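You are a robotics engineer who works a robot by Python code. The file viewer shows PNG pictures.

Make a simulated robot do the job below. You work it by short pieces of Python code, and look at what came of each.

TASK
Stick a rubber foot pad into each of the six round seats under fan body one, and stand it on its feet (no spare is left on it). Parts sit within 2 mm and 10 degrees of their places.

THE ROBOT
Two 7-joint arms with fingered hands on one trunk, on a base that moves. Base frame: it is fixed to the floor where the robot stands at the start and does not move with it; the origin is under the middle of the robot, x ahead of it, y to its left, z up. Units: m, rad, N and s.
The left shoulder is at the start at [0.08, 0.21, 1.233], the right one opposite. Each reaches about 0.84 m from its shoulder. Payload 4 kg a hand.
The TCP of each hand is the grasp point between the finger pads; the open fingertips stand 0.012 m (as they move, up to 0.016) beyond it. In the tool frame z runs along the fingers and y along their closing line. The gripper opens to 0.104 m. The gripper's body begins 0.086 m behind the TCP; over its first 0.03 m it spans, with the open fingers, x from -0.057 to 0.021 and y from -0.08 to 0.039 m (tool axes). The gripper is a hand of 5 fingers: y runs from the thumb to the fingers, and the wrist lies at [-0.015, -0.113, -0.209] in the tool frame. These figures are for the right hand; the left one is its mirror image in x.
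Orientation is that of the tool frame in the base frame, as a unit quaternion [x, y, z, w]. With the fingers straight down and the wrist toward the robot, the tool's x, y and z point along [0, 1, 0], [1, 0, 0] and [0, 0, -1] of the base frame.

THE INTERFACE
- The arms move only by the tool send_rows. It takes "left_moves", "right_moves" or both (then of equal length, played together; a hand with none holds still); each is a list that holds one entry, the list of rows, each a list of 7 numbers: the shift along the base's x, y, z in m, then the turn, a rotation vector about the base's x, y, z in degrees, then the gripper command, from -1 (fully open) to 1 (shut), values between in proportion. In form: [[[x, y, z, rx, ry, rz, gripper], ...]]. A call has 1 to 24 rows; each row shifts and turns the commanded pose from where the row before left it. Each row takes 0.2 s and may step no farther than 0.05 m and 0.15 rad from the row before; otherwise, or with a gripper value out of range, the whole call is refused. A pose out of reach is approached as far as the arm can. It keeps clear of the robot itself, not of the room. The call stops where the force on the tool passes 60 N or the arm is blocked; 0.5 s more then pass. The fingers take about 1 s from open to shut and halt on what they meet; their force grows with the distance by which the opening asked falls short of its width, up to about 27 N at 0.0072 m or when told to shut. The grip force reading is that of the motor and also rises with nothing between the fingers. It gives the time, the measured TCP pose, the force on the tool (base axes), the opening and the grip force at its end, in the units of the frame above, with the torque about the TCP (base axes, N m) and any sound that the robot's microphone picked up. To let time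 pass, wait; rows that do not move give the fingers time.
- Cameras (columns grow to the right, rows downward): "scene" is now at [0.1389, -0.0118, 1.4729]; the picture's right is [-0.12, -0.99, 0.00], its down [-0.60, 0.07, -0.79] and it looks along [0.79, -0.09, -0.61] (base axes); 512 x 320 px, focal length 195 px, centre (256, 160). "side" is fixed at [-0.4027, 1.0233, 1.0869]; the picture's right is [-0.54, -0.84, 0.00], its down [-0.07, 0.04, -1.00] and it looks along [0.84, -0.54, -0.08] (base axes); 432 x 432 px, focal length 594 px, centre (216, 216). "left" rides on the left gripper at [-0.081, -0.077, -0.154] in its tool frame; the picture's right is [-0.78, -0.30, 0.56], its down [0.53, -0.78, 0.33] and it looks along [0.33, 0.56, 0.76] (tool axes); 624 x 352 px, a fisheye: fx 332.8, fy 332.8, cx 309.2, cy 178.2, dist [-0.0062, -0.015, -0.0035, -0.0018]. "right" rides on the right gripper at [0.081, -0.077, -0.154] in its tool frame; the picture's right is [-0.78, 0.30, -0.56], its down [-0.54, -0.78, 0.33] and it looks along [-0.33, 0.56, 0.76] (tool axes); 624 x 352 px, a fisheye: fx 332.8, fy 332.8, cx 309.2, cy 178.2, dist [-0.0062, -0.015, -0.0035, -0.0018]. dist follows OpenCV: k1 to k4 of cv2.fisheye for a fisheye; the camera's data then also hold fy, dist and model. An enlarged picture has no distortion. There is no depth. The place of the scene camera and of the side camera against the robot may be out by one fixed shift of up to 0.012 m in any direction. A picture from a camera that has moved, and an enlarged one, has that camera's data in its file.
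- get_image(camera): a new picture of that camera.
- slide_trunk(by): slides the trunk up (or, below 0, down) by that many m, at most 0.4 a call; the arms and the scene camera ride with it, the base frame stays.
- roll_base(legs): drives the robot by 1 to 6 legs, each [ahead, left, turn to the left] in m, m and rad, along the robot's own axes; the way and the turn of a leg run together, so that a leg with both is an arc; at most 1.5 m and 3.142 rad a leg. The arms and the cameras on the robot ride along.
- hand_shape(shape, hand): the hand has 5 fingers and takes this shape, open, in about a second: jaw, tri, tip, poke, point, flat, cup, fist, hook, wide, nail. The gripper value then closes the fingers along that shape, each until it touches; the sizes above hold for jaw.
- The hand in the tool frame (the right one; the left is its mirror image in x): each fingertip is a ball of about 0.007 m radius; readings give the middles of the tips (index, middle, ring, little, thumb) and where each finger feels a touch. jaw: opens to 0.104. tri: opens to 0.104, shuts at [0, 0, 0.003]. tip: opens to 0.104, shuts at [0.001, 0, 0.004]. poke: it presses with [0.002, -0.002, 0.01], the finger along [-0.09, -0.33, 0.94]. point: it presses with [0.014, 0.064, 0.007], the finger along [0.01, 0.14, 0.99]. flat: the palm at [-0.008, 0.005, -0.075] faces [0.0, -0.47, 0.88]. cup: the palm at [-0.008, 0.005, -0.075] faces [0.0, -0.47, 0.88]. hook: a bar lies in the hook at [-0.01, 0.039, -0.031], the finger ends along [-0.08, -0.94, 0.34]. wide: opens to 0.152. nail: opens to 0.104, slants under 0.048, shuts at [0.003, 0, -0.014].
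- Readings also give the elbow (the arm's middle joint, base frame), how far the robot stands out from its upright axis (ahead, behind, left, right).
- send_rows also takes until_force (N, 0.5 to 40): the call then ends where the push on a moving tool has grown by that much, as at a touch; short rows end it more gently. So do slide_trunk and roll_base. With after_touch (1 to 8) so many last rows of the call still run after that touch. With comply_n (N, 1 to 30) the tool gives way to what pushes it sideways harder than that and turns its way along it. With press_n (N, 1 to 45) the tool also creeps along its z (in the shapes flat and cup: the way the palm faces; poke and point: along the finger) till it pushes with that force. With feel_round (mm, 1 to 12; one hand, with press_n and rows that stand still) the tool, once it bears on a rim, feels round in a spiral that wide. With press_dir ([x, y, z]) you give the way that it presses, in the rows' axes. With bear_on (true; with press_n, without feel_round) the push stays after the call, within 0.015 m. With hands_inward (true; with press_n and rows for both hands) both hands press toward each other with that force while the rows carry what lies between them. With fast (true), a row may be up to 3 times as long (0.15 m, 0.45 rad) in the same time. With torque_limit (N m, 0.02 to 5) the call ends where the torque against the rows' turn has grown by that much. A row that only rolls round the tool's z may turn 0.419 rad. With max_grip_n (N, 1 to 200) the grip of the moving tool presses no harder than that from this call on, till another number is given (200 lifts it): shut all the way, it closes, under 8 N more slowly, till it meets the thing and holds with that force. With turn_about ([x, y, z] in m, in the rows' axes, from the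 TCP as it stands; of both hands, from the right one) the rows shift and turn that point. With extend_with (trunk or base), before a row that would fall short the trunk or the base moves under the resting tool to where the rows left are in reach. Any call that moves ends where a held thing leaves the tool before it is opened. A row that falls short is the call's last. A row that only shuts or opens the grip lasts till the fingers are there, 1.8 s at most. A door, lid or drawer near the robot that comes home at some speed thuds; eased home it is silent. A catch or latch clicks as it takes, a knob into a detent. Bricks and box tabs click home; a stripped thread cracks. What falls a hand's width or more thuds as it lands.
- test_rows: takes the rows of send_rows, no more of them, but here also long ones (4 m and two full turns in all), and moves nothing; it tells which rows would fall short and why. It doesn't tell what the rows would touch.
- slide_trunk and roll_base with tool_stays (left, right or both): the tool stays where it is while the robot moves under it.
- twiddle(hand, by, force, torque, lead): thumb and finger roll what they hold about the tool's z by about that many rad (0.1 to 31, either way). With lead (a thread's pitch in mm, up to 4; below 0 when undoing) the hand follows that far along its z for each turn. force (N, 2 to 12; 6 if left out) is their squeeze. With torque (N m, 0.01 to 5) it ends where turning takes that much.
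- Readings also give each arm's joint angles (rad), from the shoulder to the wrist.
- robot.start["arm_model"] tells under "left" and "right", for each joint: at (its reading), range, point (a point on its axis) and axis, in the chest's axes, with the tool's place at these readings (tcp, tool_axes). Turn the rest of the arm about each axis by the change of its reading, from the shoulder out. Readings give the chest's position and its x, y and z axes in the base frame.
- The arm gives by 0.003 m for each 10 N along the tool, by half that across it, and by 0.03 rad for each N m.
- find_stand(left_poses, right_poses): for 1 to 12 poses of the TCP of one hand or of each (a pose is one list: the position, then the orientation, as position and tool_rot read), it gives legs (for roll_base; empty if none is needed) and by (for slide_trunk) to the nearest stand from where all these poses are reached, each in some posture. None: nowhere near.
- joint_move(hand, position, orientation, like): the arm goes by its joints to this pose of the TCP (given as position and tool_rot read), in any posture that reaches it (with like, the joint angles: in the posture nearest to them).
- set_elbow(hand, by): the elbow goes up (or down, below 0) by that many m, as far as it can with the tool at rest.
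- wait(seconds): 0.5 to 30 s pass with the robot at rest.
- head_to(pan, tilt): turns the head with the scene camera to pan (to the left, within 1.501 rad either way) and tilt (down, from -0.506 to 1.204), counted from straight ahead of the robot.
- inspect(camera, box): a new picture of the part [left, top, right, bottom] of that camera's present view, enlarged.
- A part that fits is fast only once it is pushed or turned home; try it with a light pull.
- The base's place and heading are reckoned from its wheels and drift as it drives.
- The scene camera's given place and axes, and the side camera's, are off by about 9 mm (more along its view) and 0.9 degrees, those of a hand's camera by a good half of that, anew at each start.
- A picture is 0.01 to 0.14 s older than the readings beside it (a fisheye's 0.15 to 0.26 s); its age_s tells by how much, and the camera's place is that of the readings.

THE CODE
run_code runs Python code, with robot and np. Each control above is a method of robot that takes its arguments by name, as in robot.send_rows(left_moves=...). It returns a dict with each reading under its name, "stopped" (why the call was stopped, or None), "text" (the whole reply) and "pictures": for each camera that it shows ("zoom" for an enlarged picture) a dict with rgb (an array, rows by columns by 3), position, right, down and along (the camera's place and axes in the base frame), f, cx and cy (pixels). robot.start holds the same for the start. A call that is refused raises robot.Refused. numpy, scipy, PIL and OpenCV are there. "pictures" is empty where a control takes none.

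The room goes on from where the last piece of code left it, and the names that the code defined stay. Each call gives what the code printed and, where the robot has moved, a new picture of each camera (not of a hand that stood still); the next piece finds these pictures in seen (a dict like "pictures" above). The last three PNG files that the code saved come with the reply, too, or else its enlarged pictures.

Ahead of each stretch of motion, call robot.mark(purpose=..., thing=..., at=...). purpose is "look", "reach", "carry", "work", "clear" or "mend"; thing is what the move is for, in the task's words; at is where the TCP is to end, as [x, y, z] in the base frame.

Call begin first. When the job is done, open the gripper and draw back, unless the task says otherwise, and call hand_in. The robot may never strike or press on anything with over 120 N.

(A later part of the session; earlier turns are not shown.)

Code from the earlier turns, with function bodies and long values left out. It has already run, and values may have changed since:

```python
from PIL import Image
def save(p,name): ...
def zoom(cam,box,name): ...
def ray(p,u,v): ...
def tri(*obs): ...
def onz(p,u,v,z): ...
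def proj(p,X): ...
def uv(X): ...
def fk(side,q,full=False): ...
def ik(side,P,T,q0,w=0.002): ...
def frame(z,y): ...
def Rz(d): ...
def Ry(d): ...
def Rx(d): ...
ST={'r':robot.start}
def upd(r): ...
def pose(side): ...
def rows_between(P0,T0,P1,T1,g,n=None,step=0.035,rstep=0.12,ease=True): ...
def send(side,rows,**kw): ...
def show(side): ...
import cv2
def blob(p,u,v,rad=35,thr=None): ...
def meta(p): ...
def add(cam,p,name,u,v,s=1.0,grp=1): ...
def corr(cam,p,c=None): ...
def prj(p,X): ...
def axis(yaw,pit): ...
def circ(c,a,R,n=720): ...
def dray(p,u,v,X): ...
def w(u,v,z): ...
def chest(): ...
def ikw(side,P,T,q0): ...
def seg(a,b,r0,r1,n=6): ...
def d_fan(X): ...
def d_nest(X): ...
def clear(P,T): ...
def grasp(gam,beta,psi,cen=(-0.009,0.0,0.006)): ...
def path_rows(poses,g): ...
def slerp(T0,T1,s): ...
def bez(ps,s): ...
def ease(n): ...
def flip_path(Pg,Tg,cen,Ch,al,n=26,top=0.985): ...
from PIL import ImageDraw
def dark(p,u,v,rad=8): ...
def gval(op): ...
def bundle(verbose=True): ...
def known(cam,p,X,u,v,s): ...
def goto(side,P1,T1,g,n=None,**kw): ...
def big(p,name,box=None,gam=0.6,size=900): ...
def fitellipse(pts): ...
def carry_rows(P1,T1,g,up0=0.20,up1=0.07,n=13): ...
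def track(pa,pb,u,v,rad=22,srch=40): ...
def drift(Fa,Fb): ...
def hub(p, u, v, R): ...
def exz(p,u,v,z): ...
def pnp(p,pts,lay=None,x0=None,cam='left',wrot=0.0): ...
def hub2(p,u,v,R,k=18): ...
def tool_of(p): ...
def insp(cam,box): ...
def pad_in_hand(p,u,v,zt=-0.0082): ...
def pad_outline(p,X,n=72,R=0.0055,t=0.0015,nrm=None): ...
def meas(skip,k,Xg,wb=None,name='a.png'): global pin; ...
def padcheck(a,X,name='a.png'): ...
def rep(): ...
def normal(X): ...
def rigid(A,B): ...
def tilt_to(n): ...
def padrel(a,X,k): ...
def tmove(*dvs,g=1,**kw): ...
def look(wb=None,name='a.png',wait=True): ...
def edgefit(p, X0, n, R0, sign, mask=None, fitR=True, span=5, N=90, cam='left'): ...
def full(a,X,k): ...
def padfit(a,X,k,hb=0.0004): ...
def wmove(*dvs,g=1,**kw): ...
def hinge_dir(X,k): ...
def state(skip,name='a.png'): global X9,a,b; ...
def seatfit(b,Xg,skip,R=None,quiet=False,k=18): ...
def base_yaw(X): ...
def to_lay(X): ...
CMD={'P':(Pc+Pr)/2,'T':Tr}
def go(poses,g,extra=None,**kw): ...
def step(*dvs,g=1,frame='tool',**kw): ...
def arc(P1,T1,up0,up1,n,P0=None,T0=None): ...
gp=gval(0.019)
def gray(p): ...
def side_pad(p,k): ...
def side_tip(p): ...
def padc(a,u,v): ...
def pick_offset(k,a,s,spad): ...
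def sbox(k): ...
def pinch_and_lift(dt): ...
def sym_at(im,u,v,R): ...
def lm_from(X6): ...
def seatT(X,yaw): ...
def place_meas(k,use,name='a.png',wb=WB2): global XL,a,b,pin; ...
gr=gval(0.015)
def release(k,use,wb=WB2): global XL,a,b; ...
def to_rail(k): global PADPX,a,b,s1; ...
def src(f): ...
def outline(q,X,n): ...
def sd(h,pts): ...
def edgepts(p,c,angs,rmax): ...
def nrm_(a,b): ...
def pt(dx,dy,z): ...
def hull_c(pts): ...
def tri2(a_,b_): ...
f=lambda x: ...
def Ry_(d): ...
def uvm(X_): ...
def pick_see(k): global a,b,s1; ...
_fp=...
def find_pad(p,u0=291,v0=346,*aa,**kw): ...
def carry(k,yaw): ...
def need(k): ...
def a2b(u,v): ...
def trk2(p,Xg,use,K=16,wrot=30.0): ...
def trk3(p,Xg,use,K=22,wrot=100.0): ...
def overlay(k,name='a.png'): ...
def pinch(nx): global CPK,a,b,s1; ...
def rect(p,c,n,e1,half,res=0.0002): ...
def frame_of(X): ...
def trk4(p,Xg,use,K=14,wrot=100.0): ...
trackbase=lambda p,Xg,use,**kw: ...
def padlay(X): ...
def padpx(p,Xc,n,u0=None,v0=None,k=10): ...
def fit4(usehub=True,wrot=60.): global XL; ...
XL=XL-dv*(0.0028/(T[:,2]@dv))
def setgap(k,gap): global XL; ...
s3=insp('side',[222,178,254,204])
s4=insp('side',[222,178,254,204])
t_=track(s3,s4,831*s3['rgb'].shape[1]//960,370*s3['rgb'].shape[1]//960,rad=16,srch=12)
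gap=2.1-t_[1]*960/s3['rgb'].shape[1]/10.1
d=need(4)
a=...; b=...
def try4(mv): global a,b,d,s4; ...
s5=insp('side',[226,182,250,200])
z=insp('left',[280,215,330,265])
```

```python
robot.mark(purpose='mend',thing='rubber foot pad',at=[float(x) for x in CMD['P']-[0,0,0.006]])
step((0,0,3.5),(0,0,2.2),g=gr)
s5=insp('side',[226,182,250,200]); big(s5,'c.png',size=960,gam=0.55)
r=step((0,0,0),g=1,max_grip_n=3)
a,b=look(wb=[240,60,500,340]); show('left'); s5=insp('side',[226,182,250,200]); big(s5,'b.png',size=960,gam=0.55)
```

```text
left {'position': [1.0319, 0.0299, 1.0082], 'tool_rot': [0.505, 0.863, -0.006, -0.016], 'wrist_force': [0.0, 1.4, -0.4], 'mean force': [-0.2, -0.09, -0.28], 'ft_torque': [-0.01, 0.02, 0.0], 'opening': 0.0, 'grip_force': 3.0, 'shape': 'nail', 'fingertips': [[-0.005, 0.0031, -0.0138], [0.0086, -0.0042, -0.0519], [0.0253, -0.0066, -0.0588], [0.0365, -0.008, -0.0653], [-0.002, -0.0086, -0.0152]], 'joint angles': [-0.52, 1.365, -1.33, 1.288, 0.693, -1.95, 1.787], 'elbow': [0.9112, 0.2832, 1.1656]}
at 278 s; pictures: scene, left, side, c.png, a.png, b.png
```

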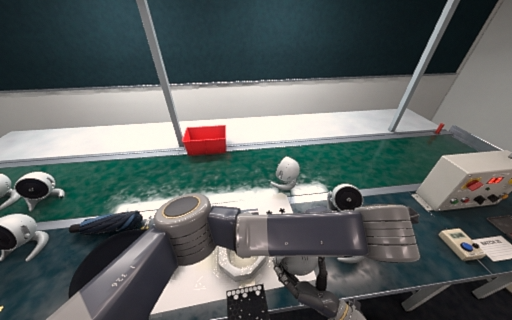

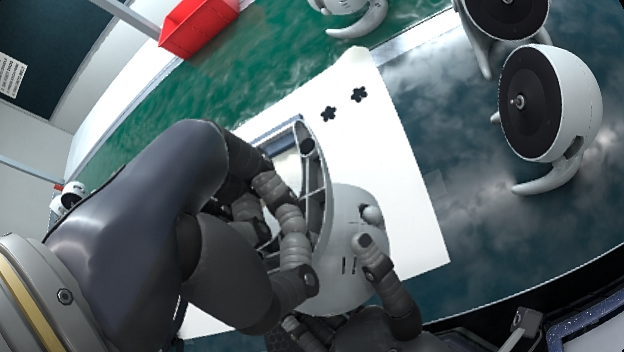

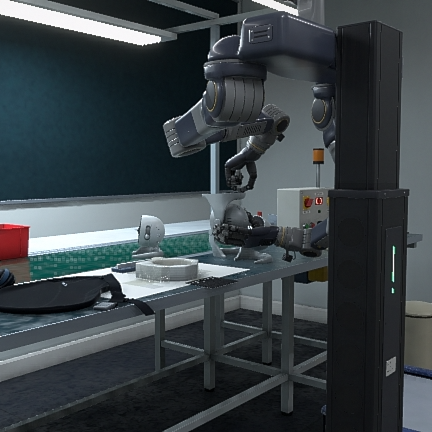

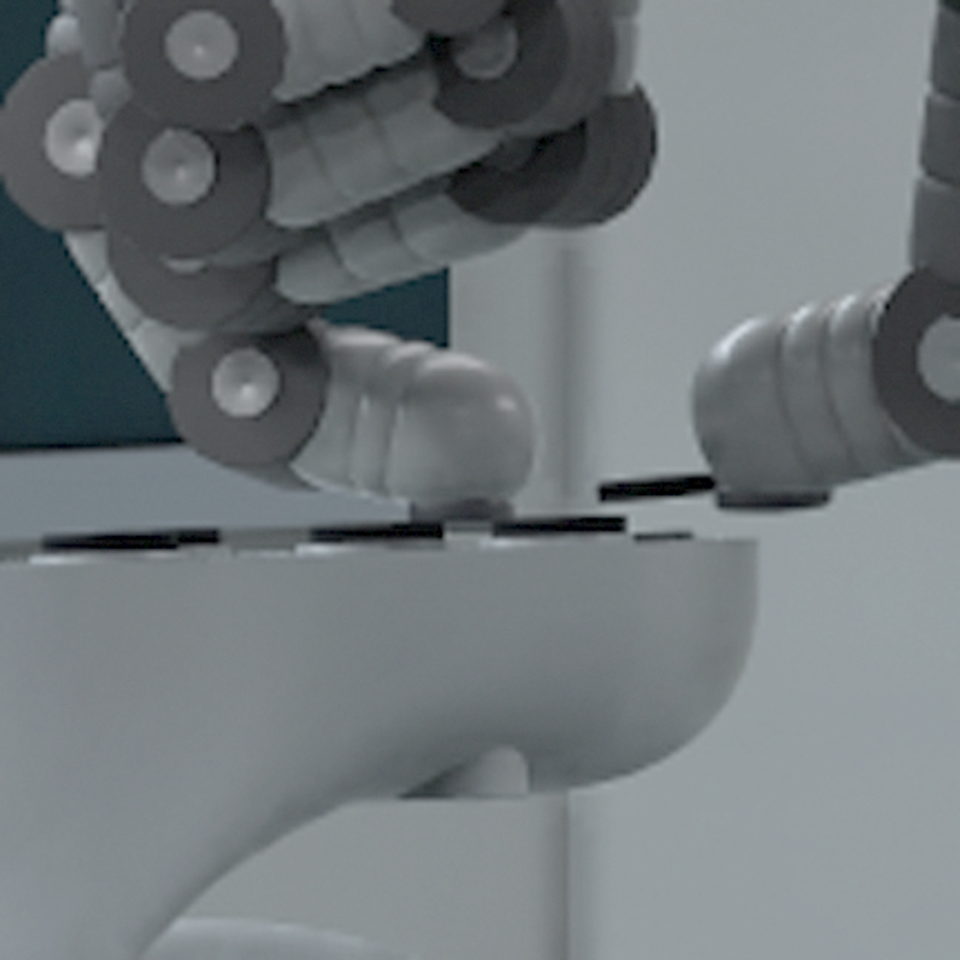

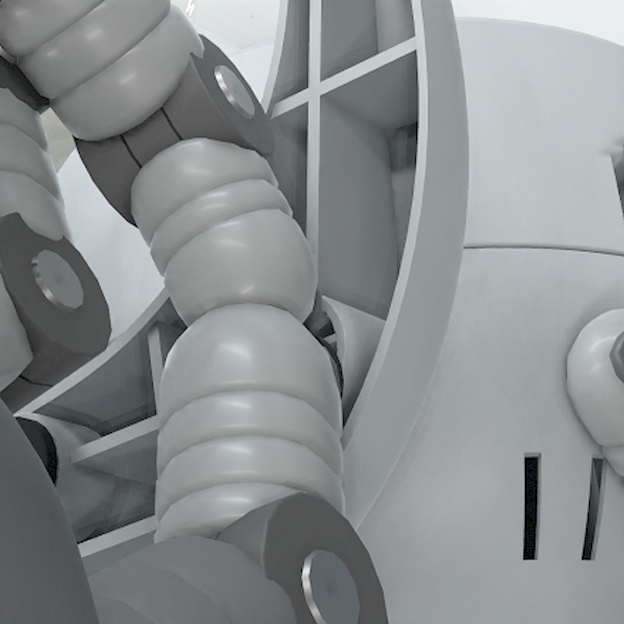

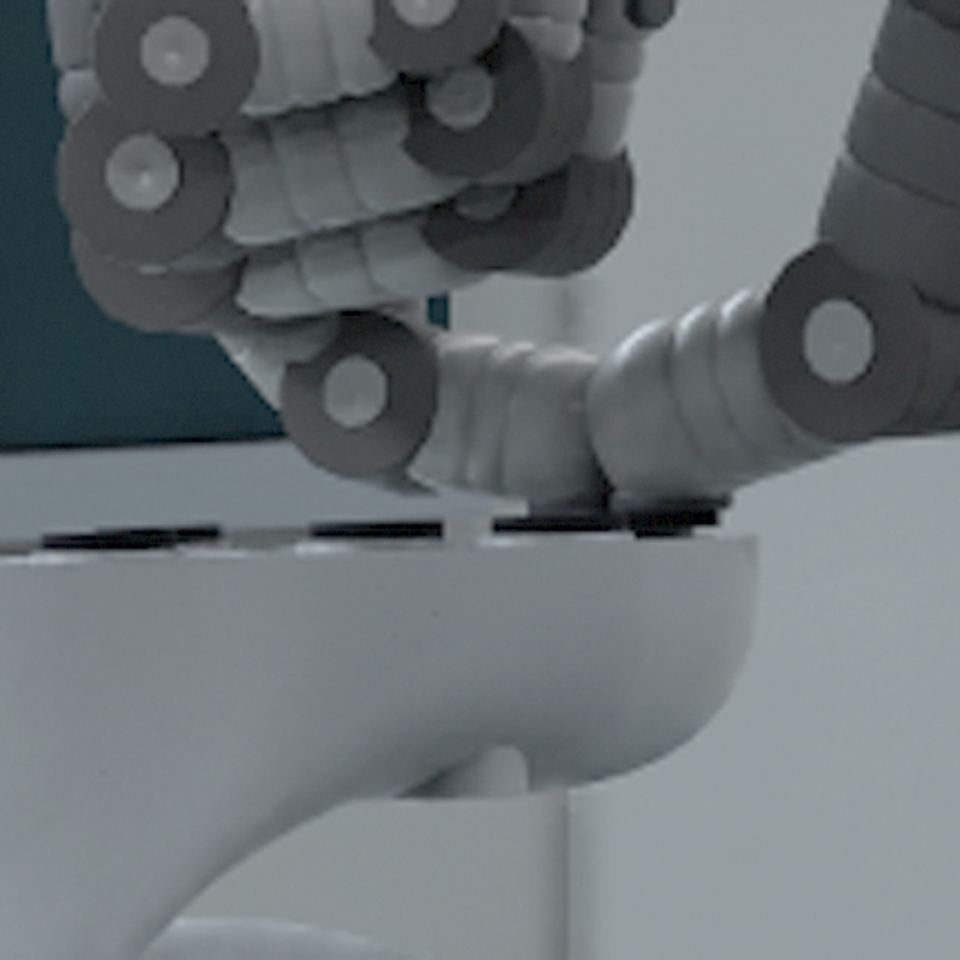

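```python
step((0,0,-2.5),g=1); step((0,0,-2),g=gp)
a,b=look(wb=[240,60,500,340]); show('left'); s5=insp('side',[226,182,250,200]); big(s5,'b.png',size=960,gam=0.55)
```

```text
left {'position': [1.0314, 0.0303, 1.0137], 'tool_rot': [0.505, 0.863, -0.006, -0.016], 'wrist_force': [0.7, 0.1, 0.1], 'mean force': [-0.28, 0.05, -0.36], 'ft_torque': [0.01, 0.02, 0.0], 'opening': 0.0192, 'grip_force': 0.1, 'shape': 'nail', 'fingertips': [[-0.0028, 0.0163, -0.0142], [0.0081, -0.0041, -0.0466], [0.0245, -0.0083, -0.0553], [0.0364, -0.0079, -0.0624], [-0.0023, -0.0171, -0.0143]], 'joint angles': [-0.517, 1.395, -1.351, 1.288, 0.731, -1.946, 1.799], 'elbow': [0.9157, 0.2855, 1.1738]}
at 280 s; pictures: scene, left, side, a.png, b.png
```

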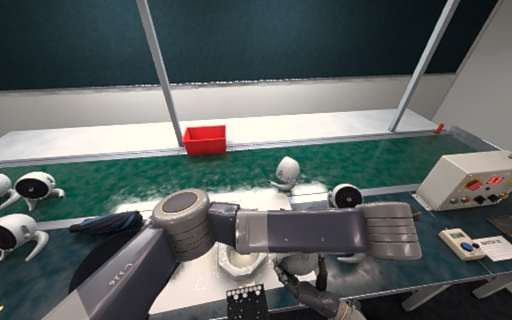

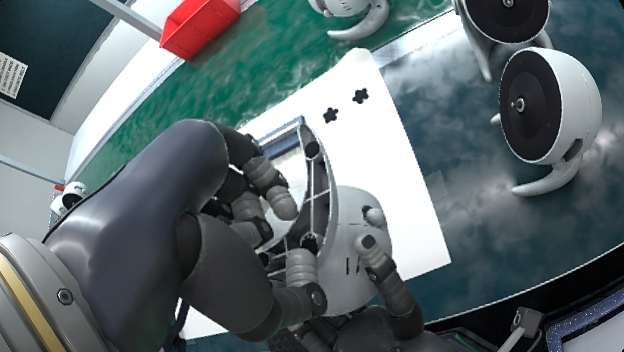

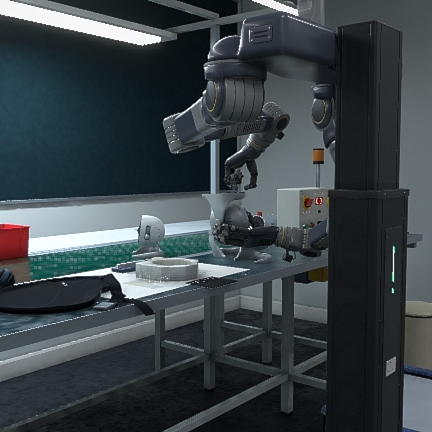

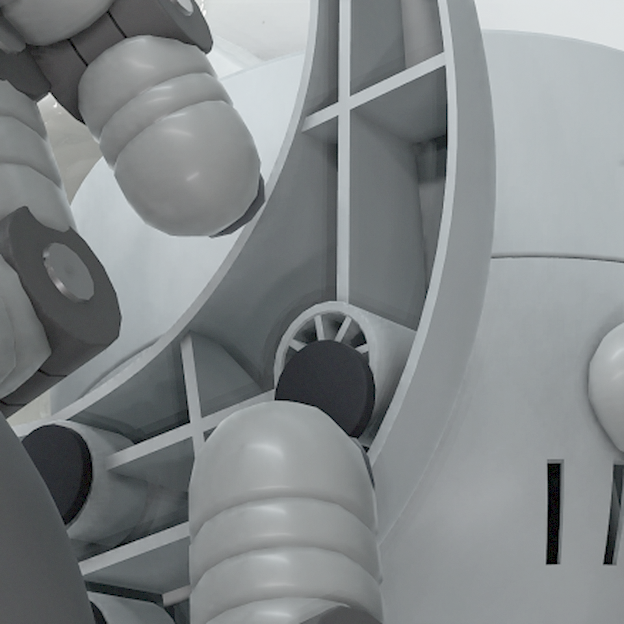

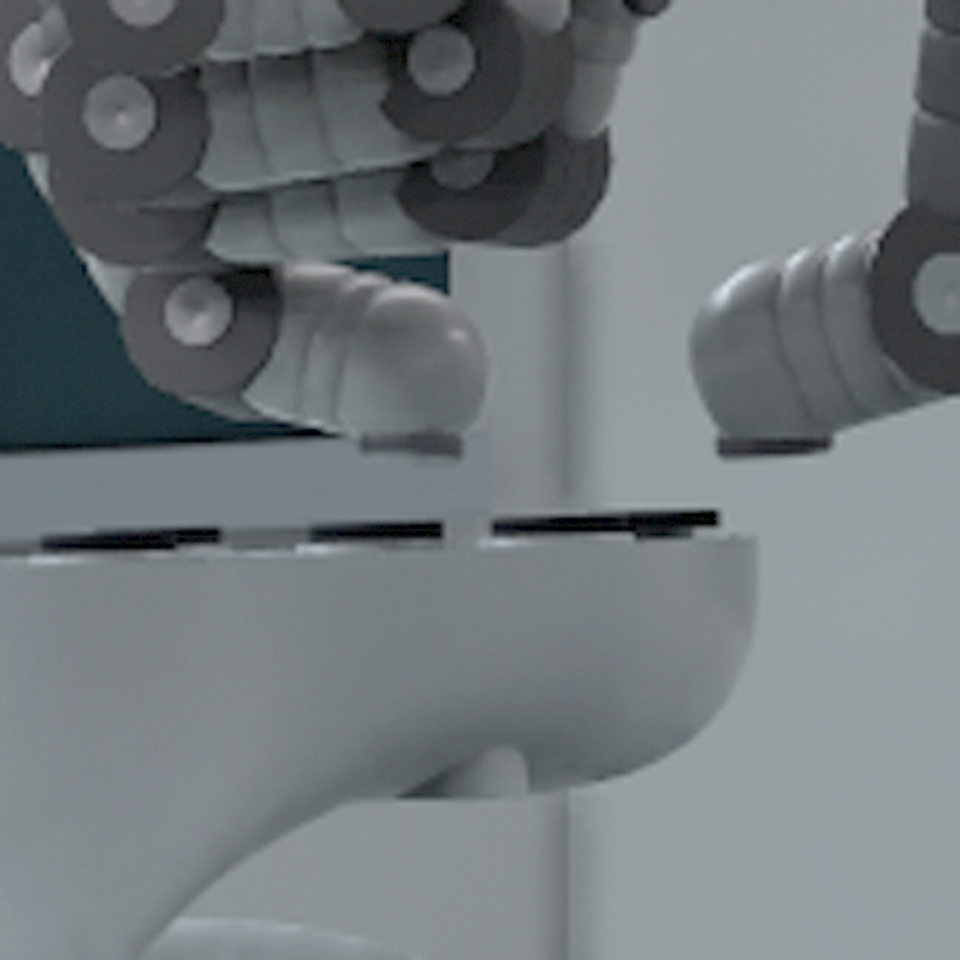

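```python
def seat4(gap,name='a.png',u0=None,v0=None):
    """seat from its rim arc, pad from its outline; depth from the side view (thumb nail bottom to rim = gap mm)"""
    global XL
    P,T=tool_of(a); n=normal(XL[:6]); zr=(-8.0+gap)/1000
    return P,T,n,zr
P,T,n,zr=seat4(5.3)
from scipy.ndimage import map_coordinates
def rimfit(u0,v0,zr,a0=-150,a1=10,K=9):
    P,T=tool_of(a); n=normal(XL[:6]); q=corr('left',a); g=cv2.GaussianBlur(gray(a),(0,0),0.8)
    X0=P+T@pad_in_hand(a,u0,v0,zr); c=prj(q,X0)
    mid=prj(q,circ(X0,n+1e-7,0.0058,90))-c; ins=prj(q,circ(X0,n+1e-7,0.0049,90))-c; out=prj(q,circ(X0,n+1e-7,0.0067,90))-c
    an=np.degrees(np.arctan2(mid[:,1],mid[:,0])); m=(an>a0)&(an<a1); best=(-1e9,)
    S=lambda o_,du,dv: map_coordinates(g,[c[1]+dv+o_[m,1],c[0]+du+o_[m,0]],order=1)
    for du in np.arange(-K,K+.1,.5):
        for dv in np.arange(-K,K+.1,.5):
            s=(2*S(mid,du,dv)-S(ins,du,dv)-S(out,du,dv)).mean()
            if s>best[0]: best=(s,c[0]+du,c[1]+dv)
    return best[1],best[2],round(float(best[0]),1)
def off4(su,sv,pu,pv,gap,**kw):
    zr=(-8.0+gap)/1000; P,T=tool_of(a); n=normal(XL[:6])
    s_=rimfit(su,sv,zr,**kw); S_=pad_in_hand(a,s_[0],s_[1],zr)
    Xc=P+T@pad_in_hand(a,pu,pv,zr-0.00075); p_=_fp(a,int(pu),int(pv),X=Xc,nrm=n+1e-6,k=14); Pd=pad_in_hand(a,p_[0],p_[1],zr-0.00075)
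    big(a,'a.png',size=624); im=Image.open('a.png'); dr_=ImageDraw.Draw(im)
    for x,y in prj(corr('left',a),circ(P+T@S_,n+1e-7,0.00627,120)): dr_.point((x,y),fill=(0,255,0))
    for x,y in pad_outline(a,P+T@Pd,nrm=n+1e-6): dr_.point((x,y),fill=(255,0,0))
    im.crop((180,220,440,480)).resize((780,780),Image.LANCZOS).save('a.png')
    print('seat px',s_,'pad px',p_,'seat',(S_*1000).round(1),'pad',(Pd*1000).round(1),'pad-seat',((Pd-S_)*1000).round(2)[:2]); return S_,Pd
S_,Pd=off4(323,362,325,394,5.3)
```

```text
seat px (np.float64(325.5000000000001), np.float64(365.0000000000007), 112.7) pad px (np.float64(323.5), np.float64(399.0), 0.67) seat [-2.5 -5.4 -2.7] pad [-1.6 -8.8 -3.5] pad-seat [ 0.94 -3.33]
at 280 s; pictures: a.png
```

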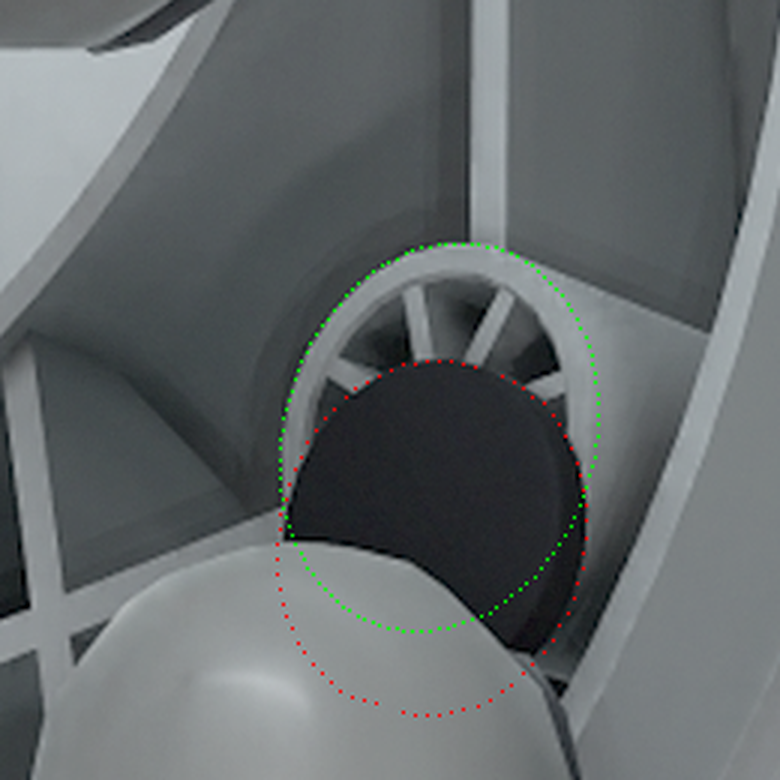

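```python
robot.mark(purpose='mend',thing='rubber foot pad',at=[float(x) for x in CMD['P']-[0,0,0.005]])
step((0.6,-3.2,1.5),(0,0,2.0),(0,0,1.3),g=gp)
a,b=look(wb=[240,60,500,340],name='c.png'); print(ST['r']['left_mean force'],ST['r'].get('left_touch')); s5=insp('side',[226,182,250,200]); big(s5,'b.png',size=960,gam=0.55)
S_,Pd=off4(283,325,283,358,0.5,K=16)
```

```text
[0.22, 0.34, -0.12] None
seat px (np.float64(288.499999999999), np.float64(319.00000000000085), 120.4) pad px (np.float64(285.5), np.float64(352.0), 0.64) seat [-2.8 -1.6 -7.5] pad [-1.9 -4.8 -8.3] pad-seat [ 0.97 -3.23]
at 281 s; pictures: scene, left, side, c.png, b.png, a.png
```

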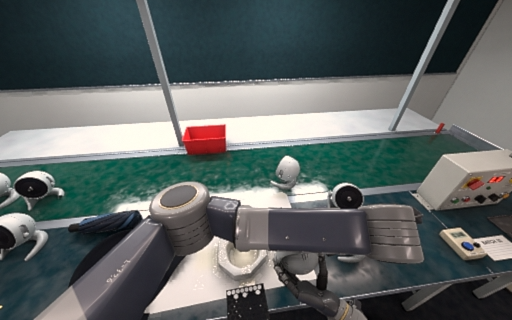

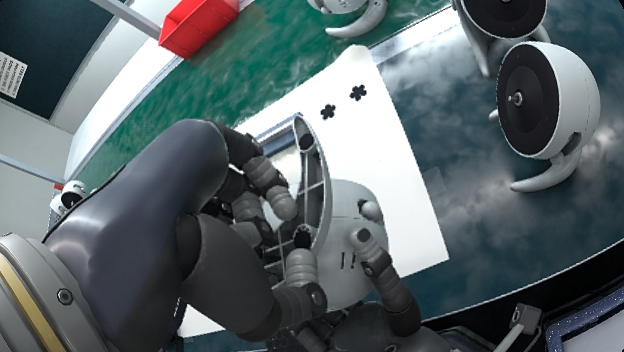

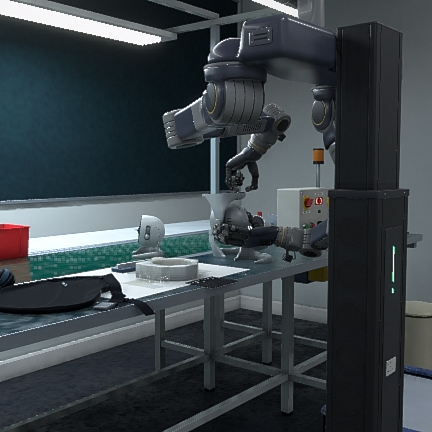

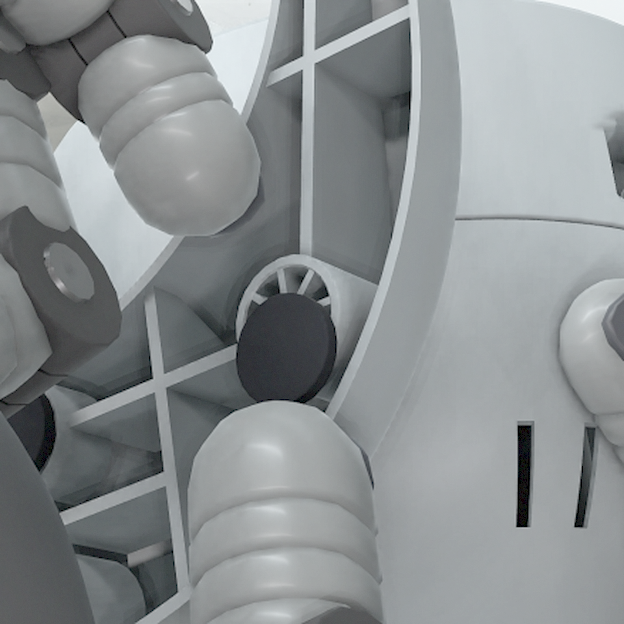

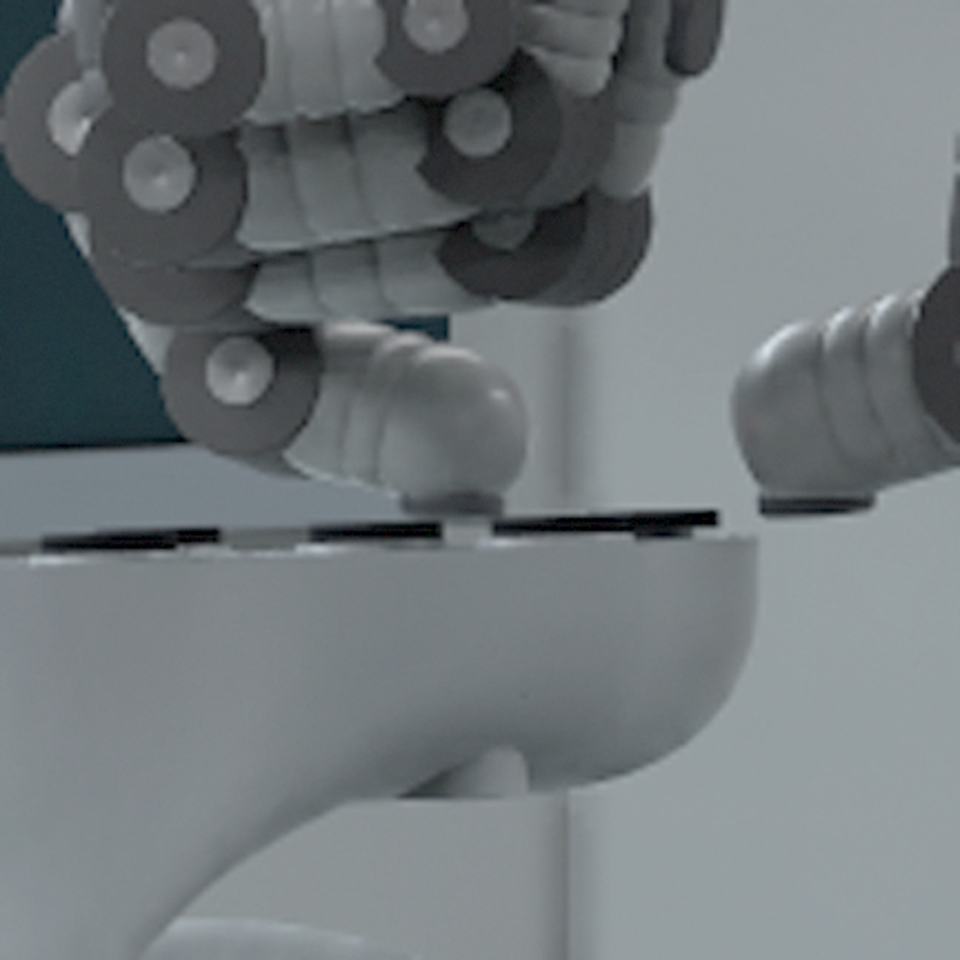

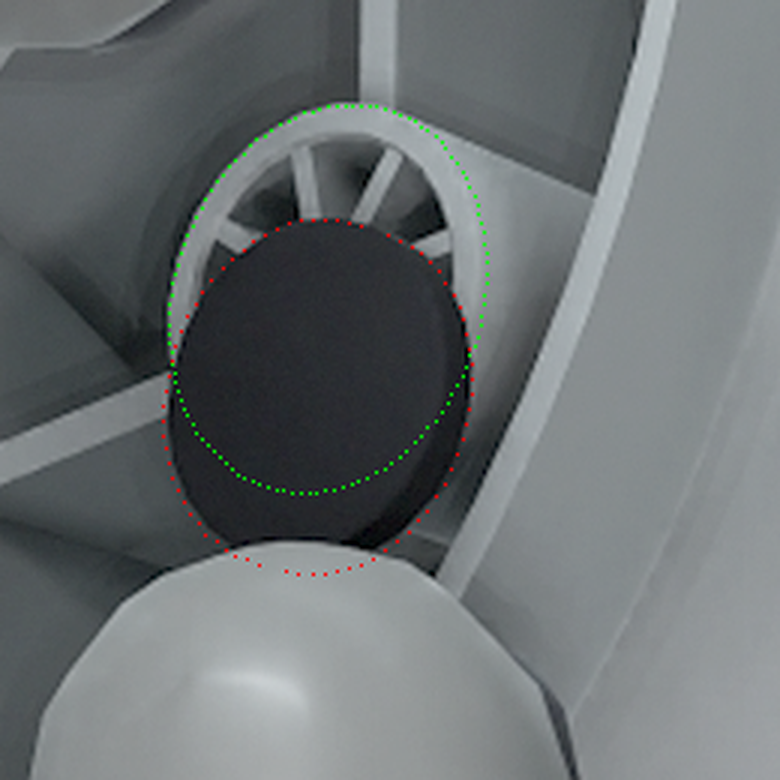

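```python
step((0,2.6,0.15),(-0.3,1.3,0),(-0.35,1.2,0),g=gp)
a,b=look(wb=[240,60,500,340],name='c.png'); print(ST['r']['left_mean force'],ST['r'].get('left_touch')); s5=insp('side',[226,182,250,200]); big(s5,'b.png',size=960,gam=0.55)
S_,Pd=off4(298,365,295,375,0.4,K=14)
```

```text
[-0.2, 0.02, -0.09] None
seat px (np.float64(300.50000000000125), np.float64(367.49999999999955), 128.6) pad px (np.float64(307.0), np.float64(372.5), 0.33) seat [-2.6 -6.7 -7.6] pad [-3.5 -7.9 -8.3] pad-seat [-0.93 -1.16]
at 282 s; pictures: scene, left, side, c.png, b.png, a.png
```

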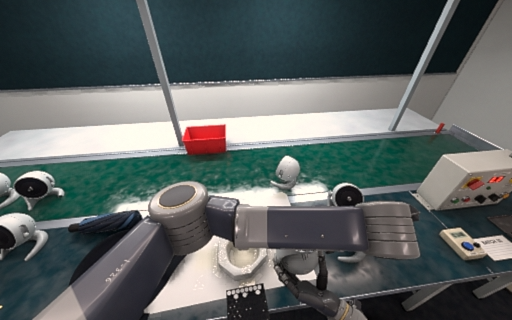

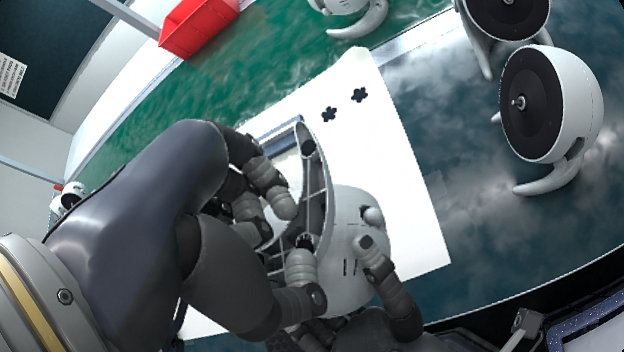

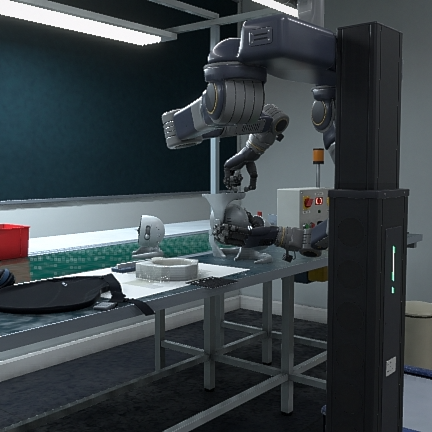

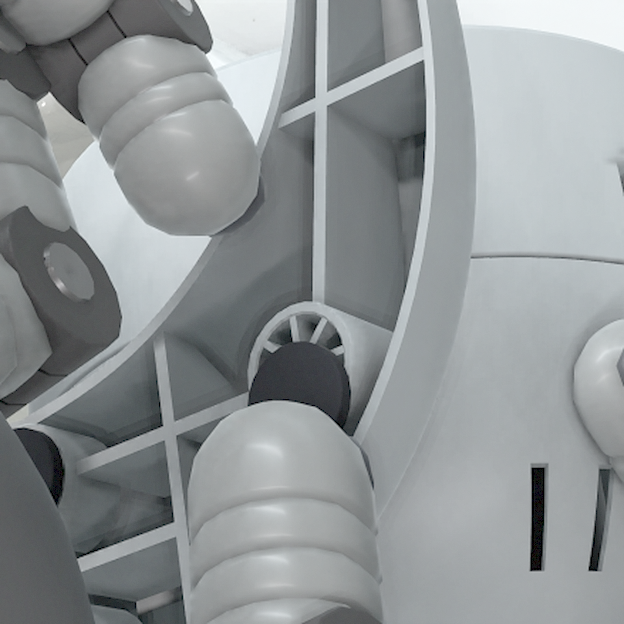

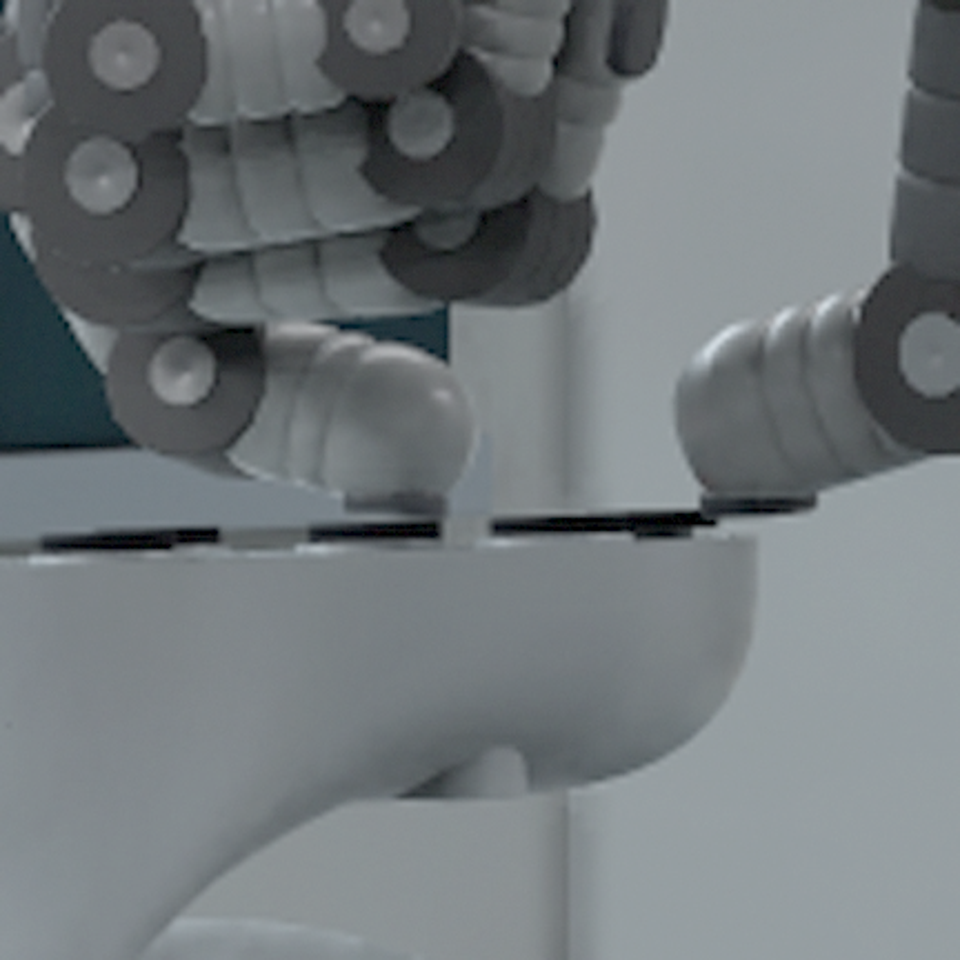

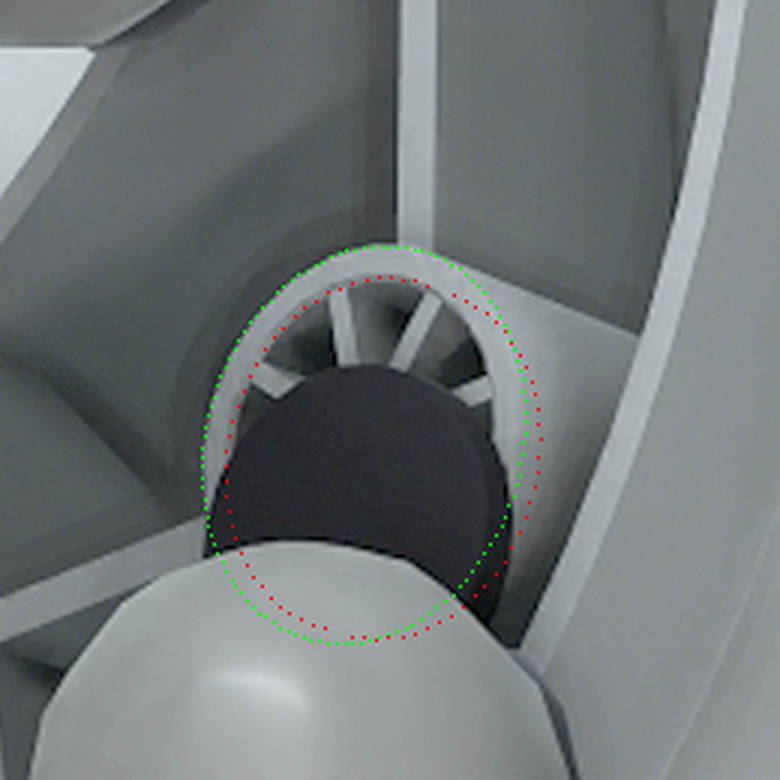

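```python
step((0.2,-3.0,0),(0,0,0.9),g=gp)
a,b=look(wb=[240,60,500,340],name='c.png'); print(ST['r']['left_mean force'],ST['r'].get('left_touch')); s5=insp('side',[226,182,250,200]); big(s5,'b.png',size=960,gam=0.55)
S_,Pd=off4(288,338,286,371,-0.2,K=14)
```

```text
[-0.01, 0.0, -0.21] None
seat px (np.float64(284.99999999999966), np.float64(347.5000000000006), 117.8) pad px (np.float64(282.0), np.float64(381.0), 0.65) seat [-1.9 -4.4 -8.2] pad [-1.  -7.6 -9. ] pad-seat [ 0.96 -3.22]
at 284 s; pictures: scene, side, c.png, b.png, a.png
```

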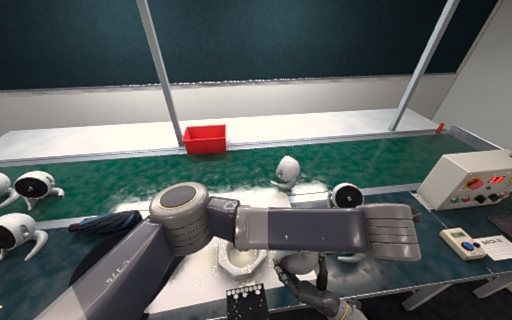

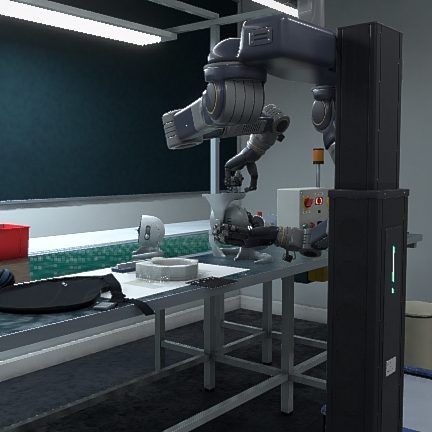

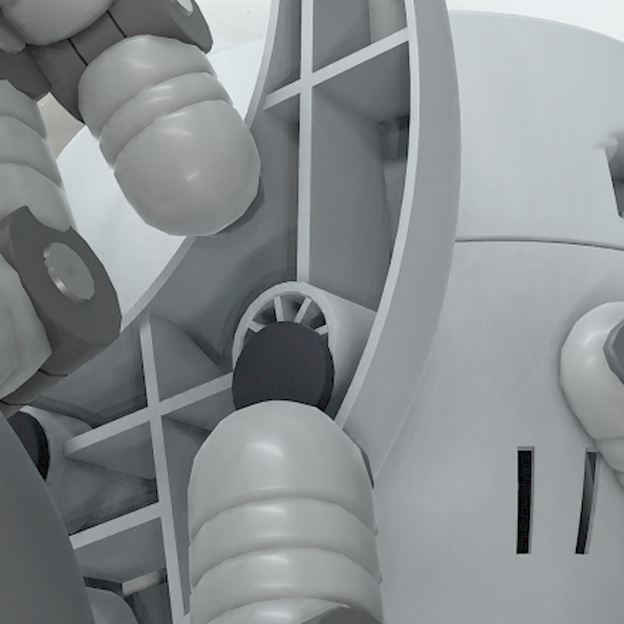

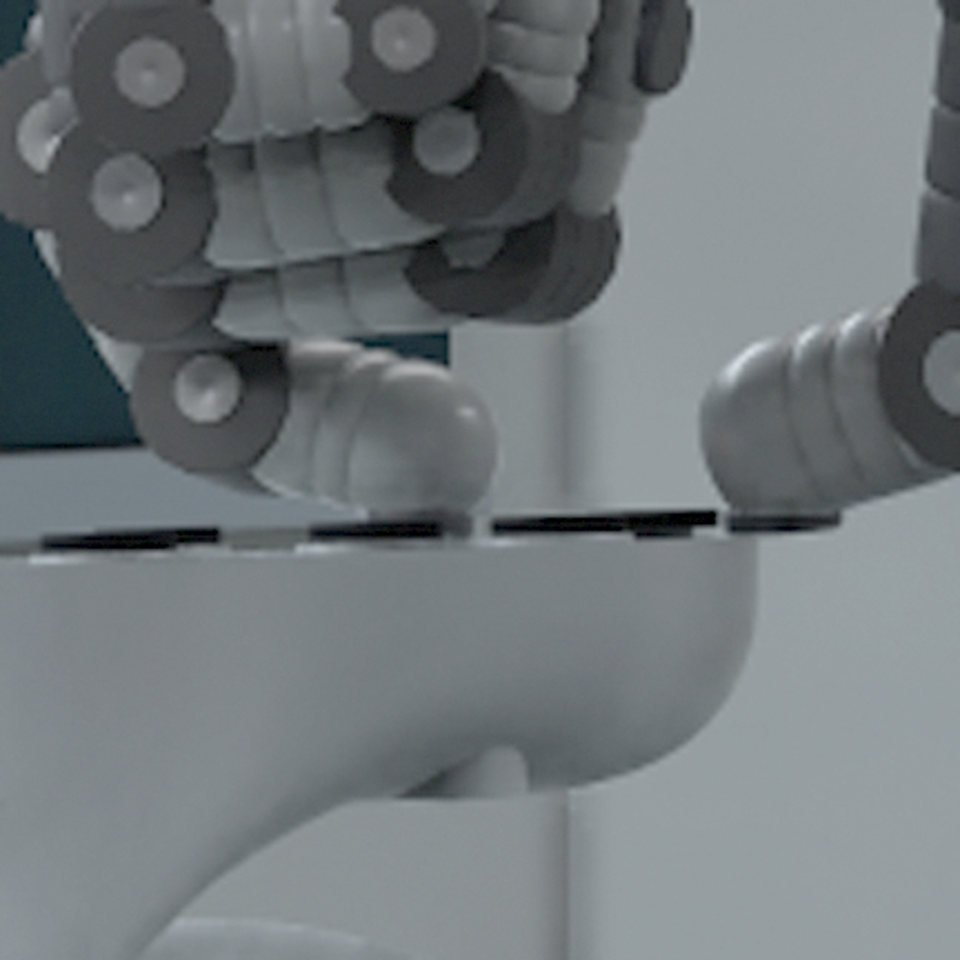

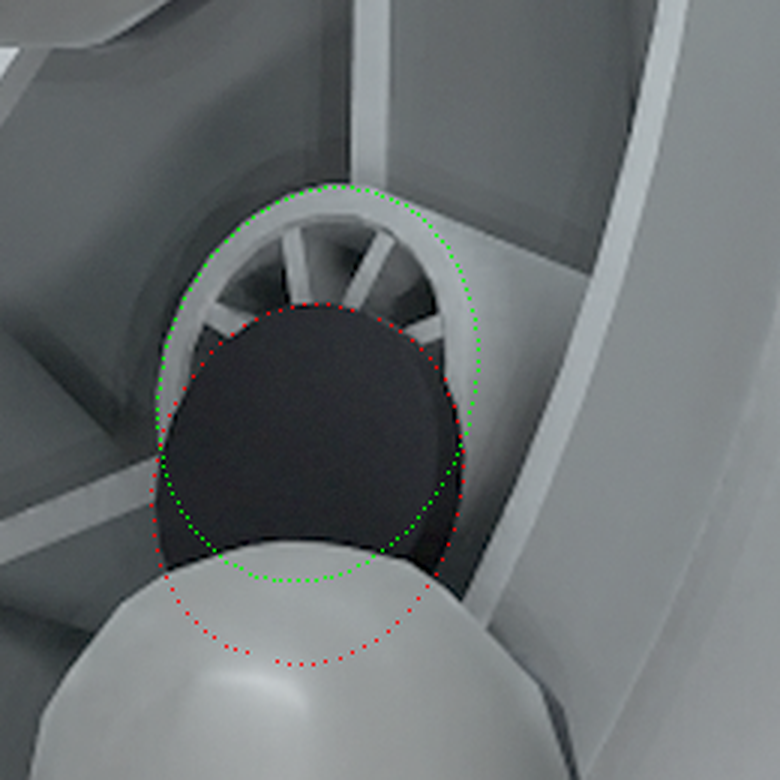

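```python
step((0,1.0,-0.4),(-0.3,1.0,0),(-0.3,1.0,0),g=gp)
a,b=look(wb=[240,60,500,340],name='c.png'); print(ST['r']['left_mean force'],ST['r'].get('left_touch')); s5=insp('side',[226,182,250,200]); big(s5,'b.png',size=960,gam=0.55)
S_,Pd=off4(292,372,290,386,0.0,K=14)
```

```text
[-0.27, -0.24, 0.29] [None, None, None, None, [-0.0008, -0.0118, -0.0067]]
seat px (np.float64(287.99999999999994), np.float64(367.99999999999835), 125.4) pad px (np.float64(285.5), np.float64(399.5), 0.49) seat [-1.5 -6.3 -8. ] pad [-0.6 -9.3 -8.8] pad-seat [ 0.84 -3.04]
at 285 s; pictures: scene, side, c.png, b.png, a.png
```

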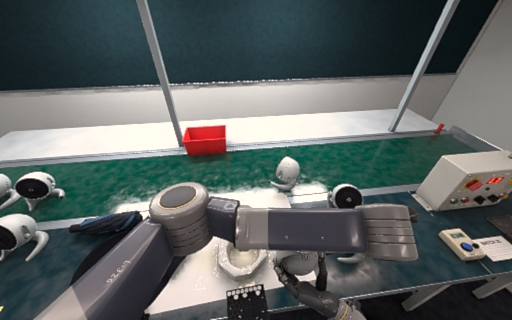

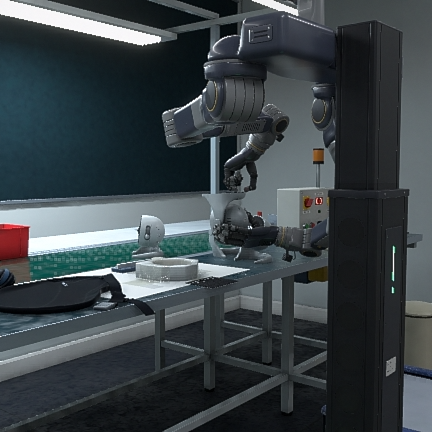

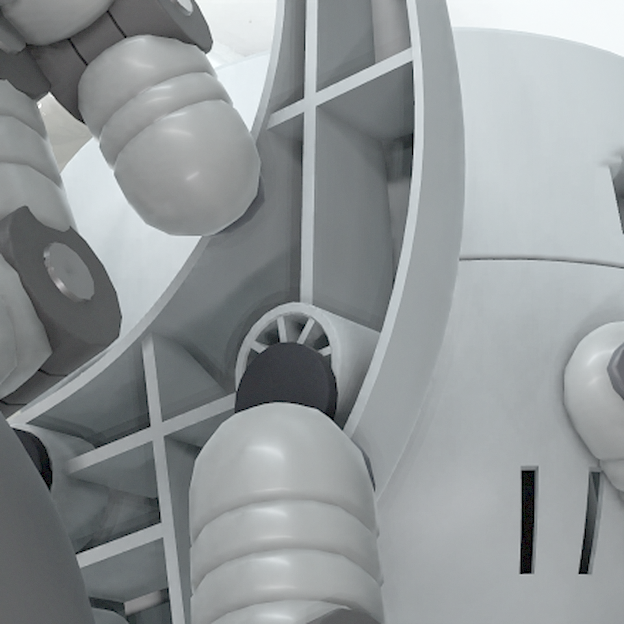

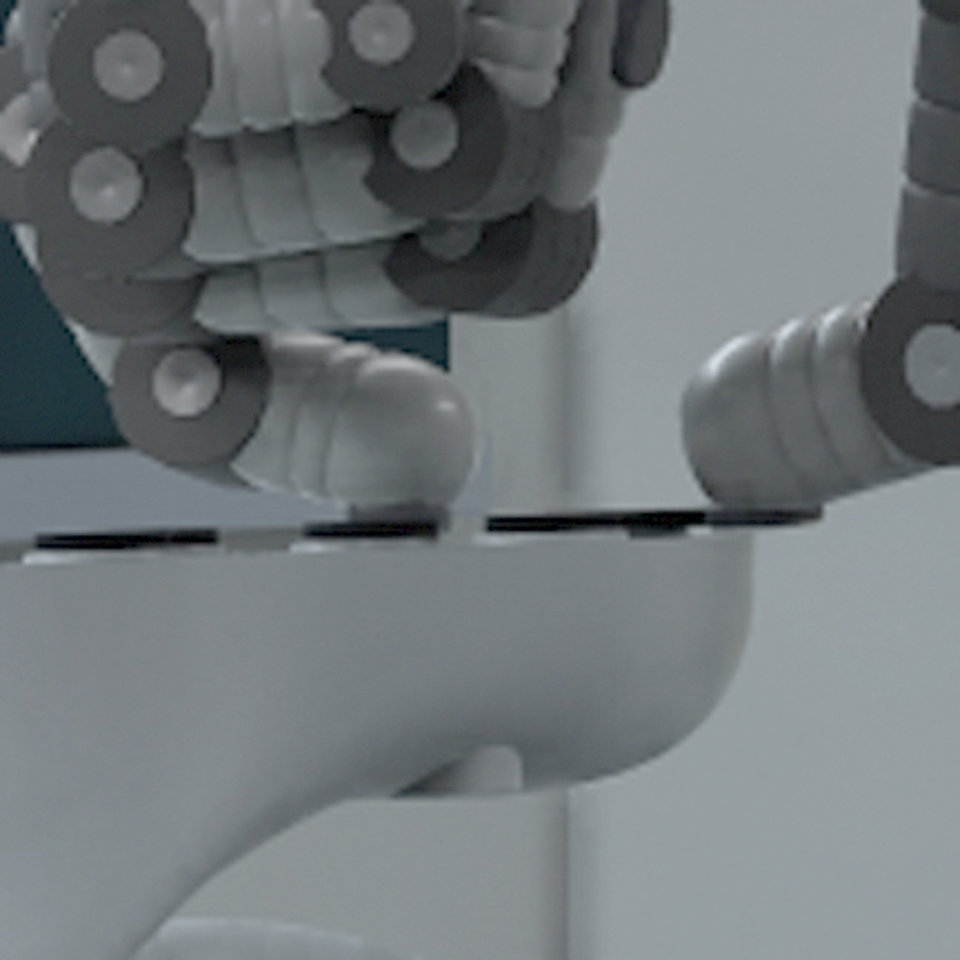

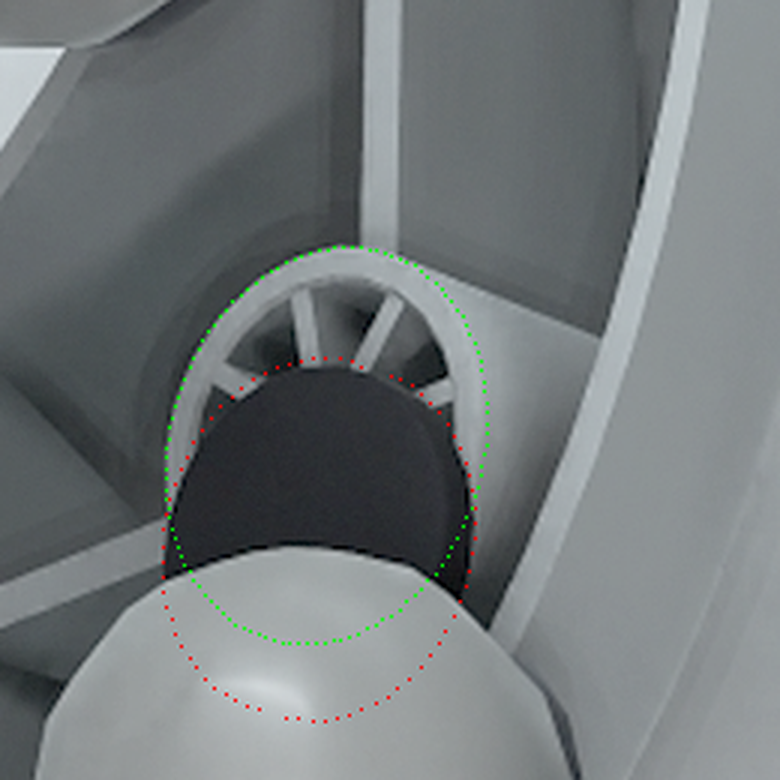

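```python
sA=s5
step((0,0,-0.5),(-0.2,0.8,0),(-0.2,0.7,0),g=gp)
a,b=look(wb=[240,60,500,340],name='c.png'); print(ST['r']['left_mean force'],ST['r'].get('left_touch')); s5=insp('side',[226,182,250,200]); big(s5,'b.png',size=960,gam=0.55)
S_,Pd=off4(292,376,289,398,0.4,K=14)
```

```text
[-0.18, -0.11, 0.21] None
seat px (np.float64(300.9999999999993), np.float64(389.9999999999995), 112.4) pad px (np.float64(295.5), np.float64(411.0), 0.53) seat [-1.9 -8.7 -7.6] pad [ -1.1 -10.7  -8.3] pad-seat [ 0.81 -1.92]
at 287 s; pictures: scene, side, c.png, b.png, a.png
```

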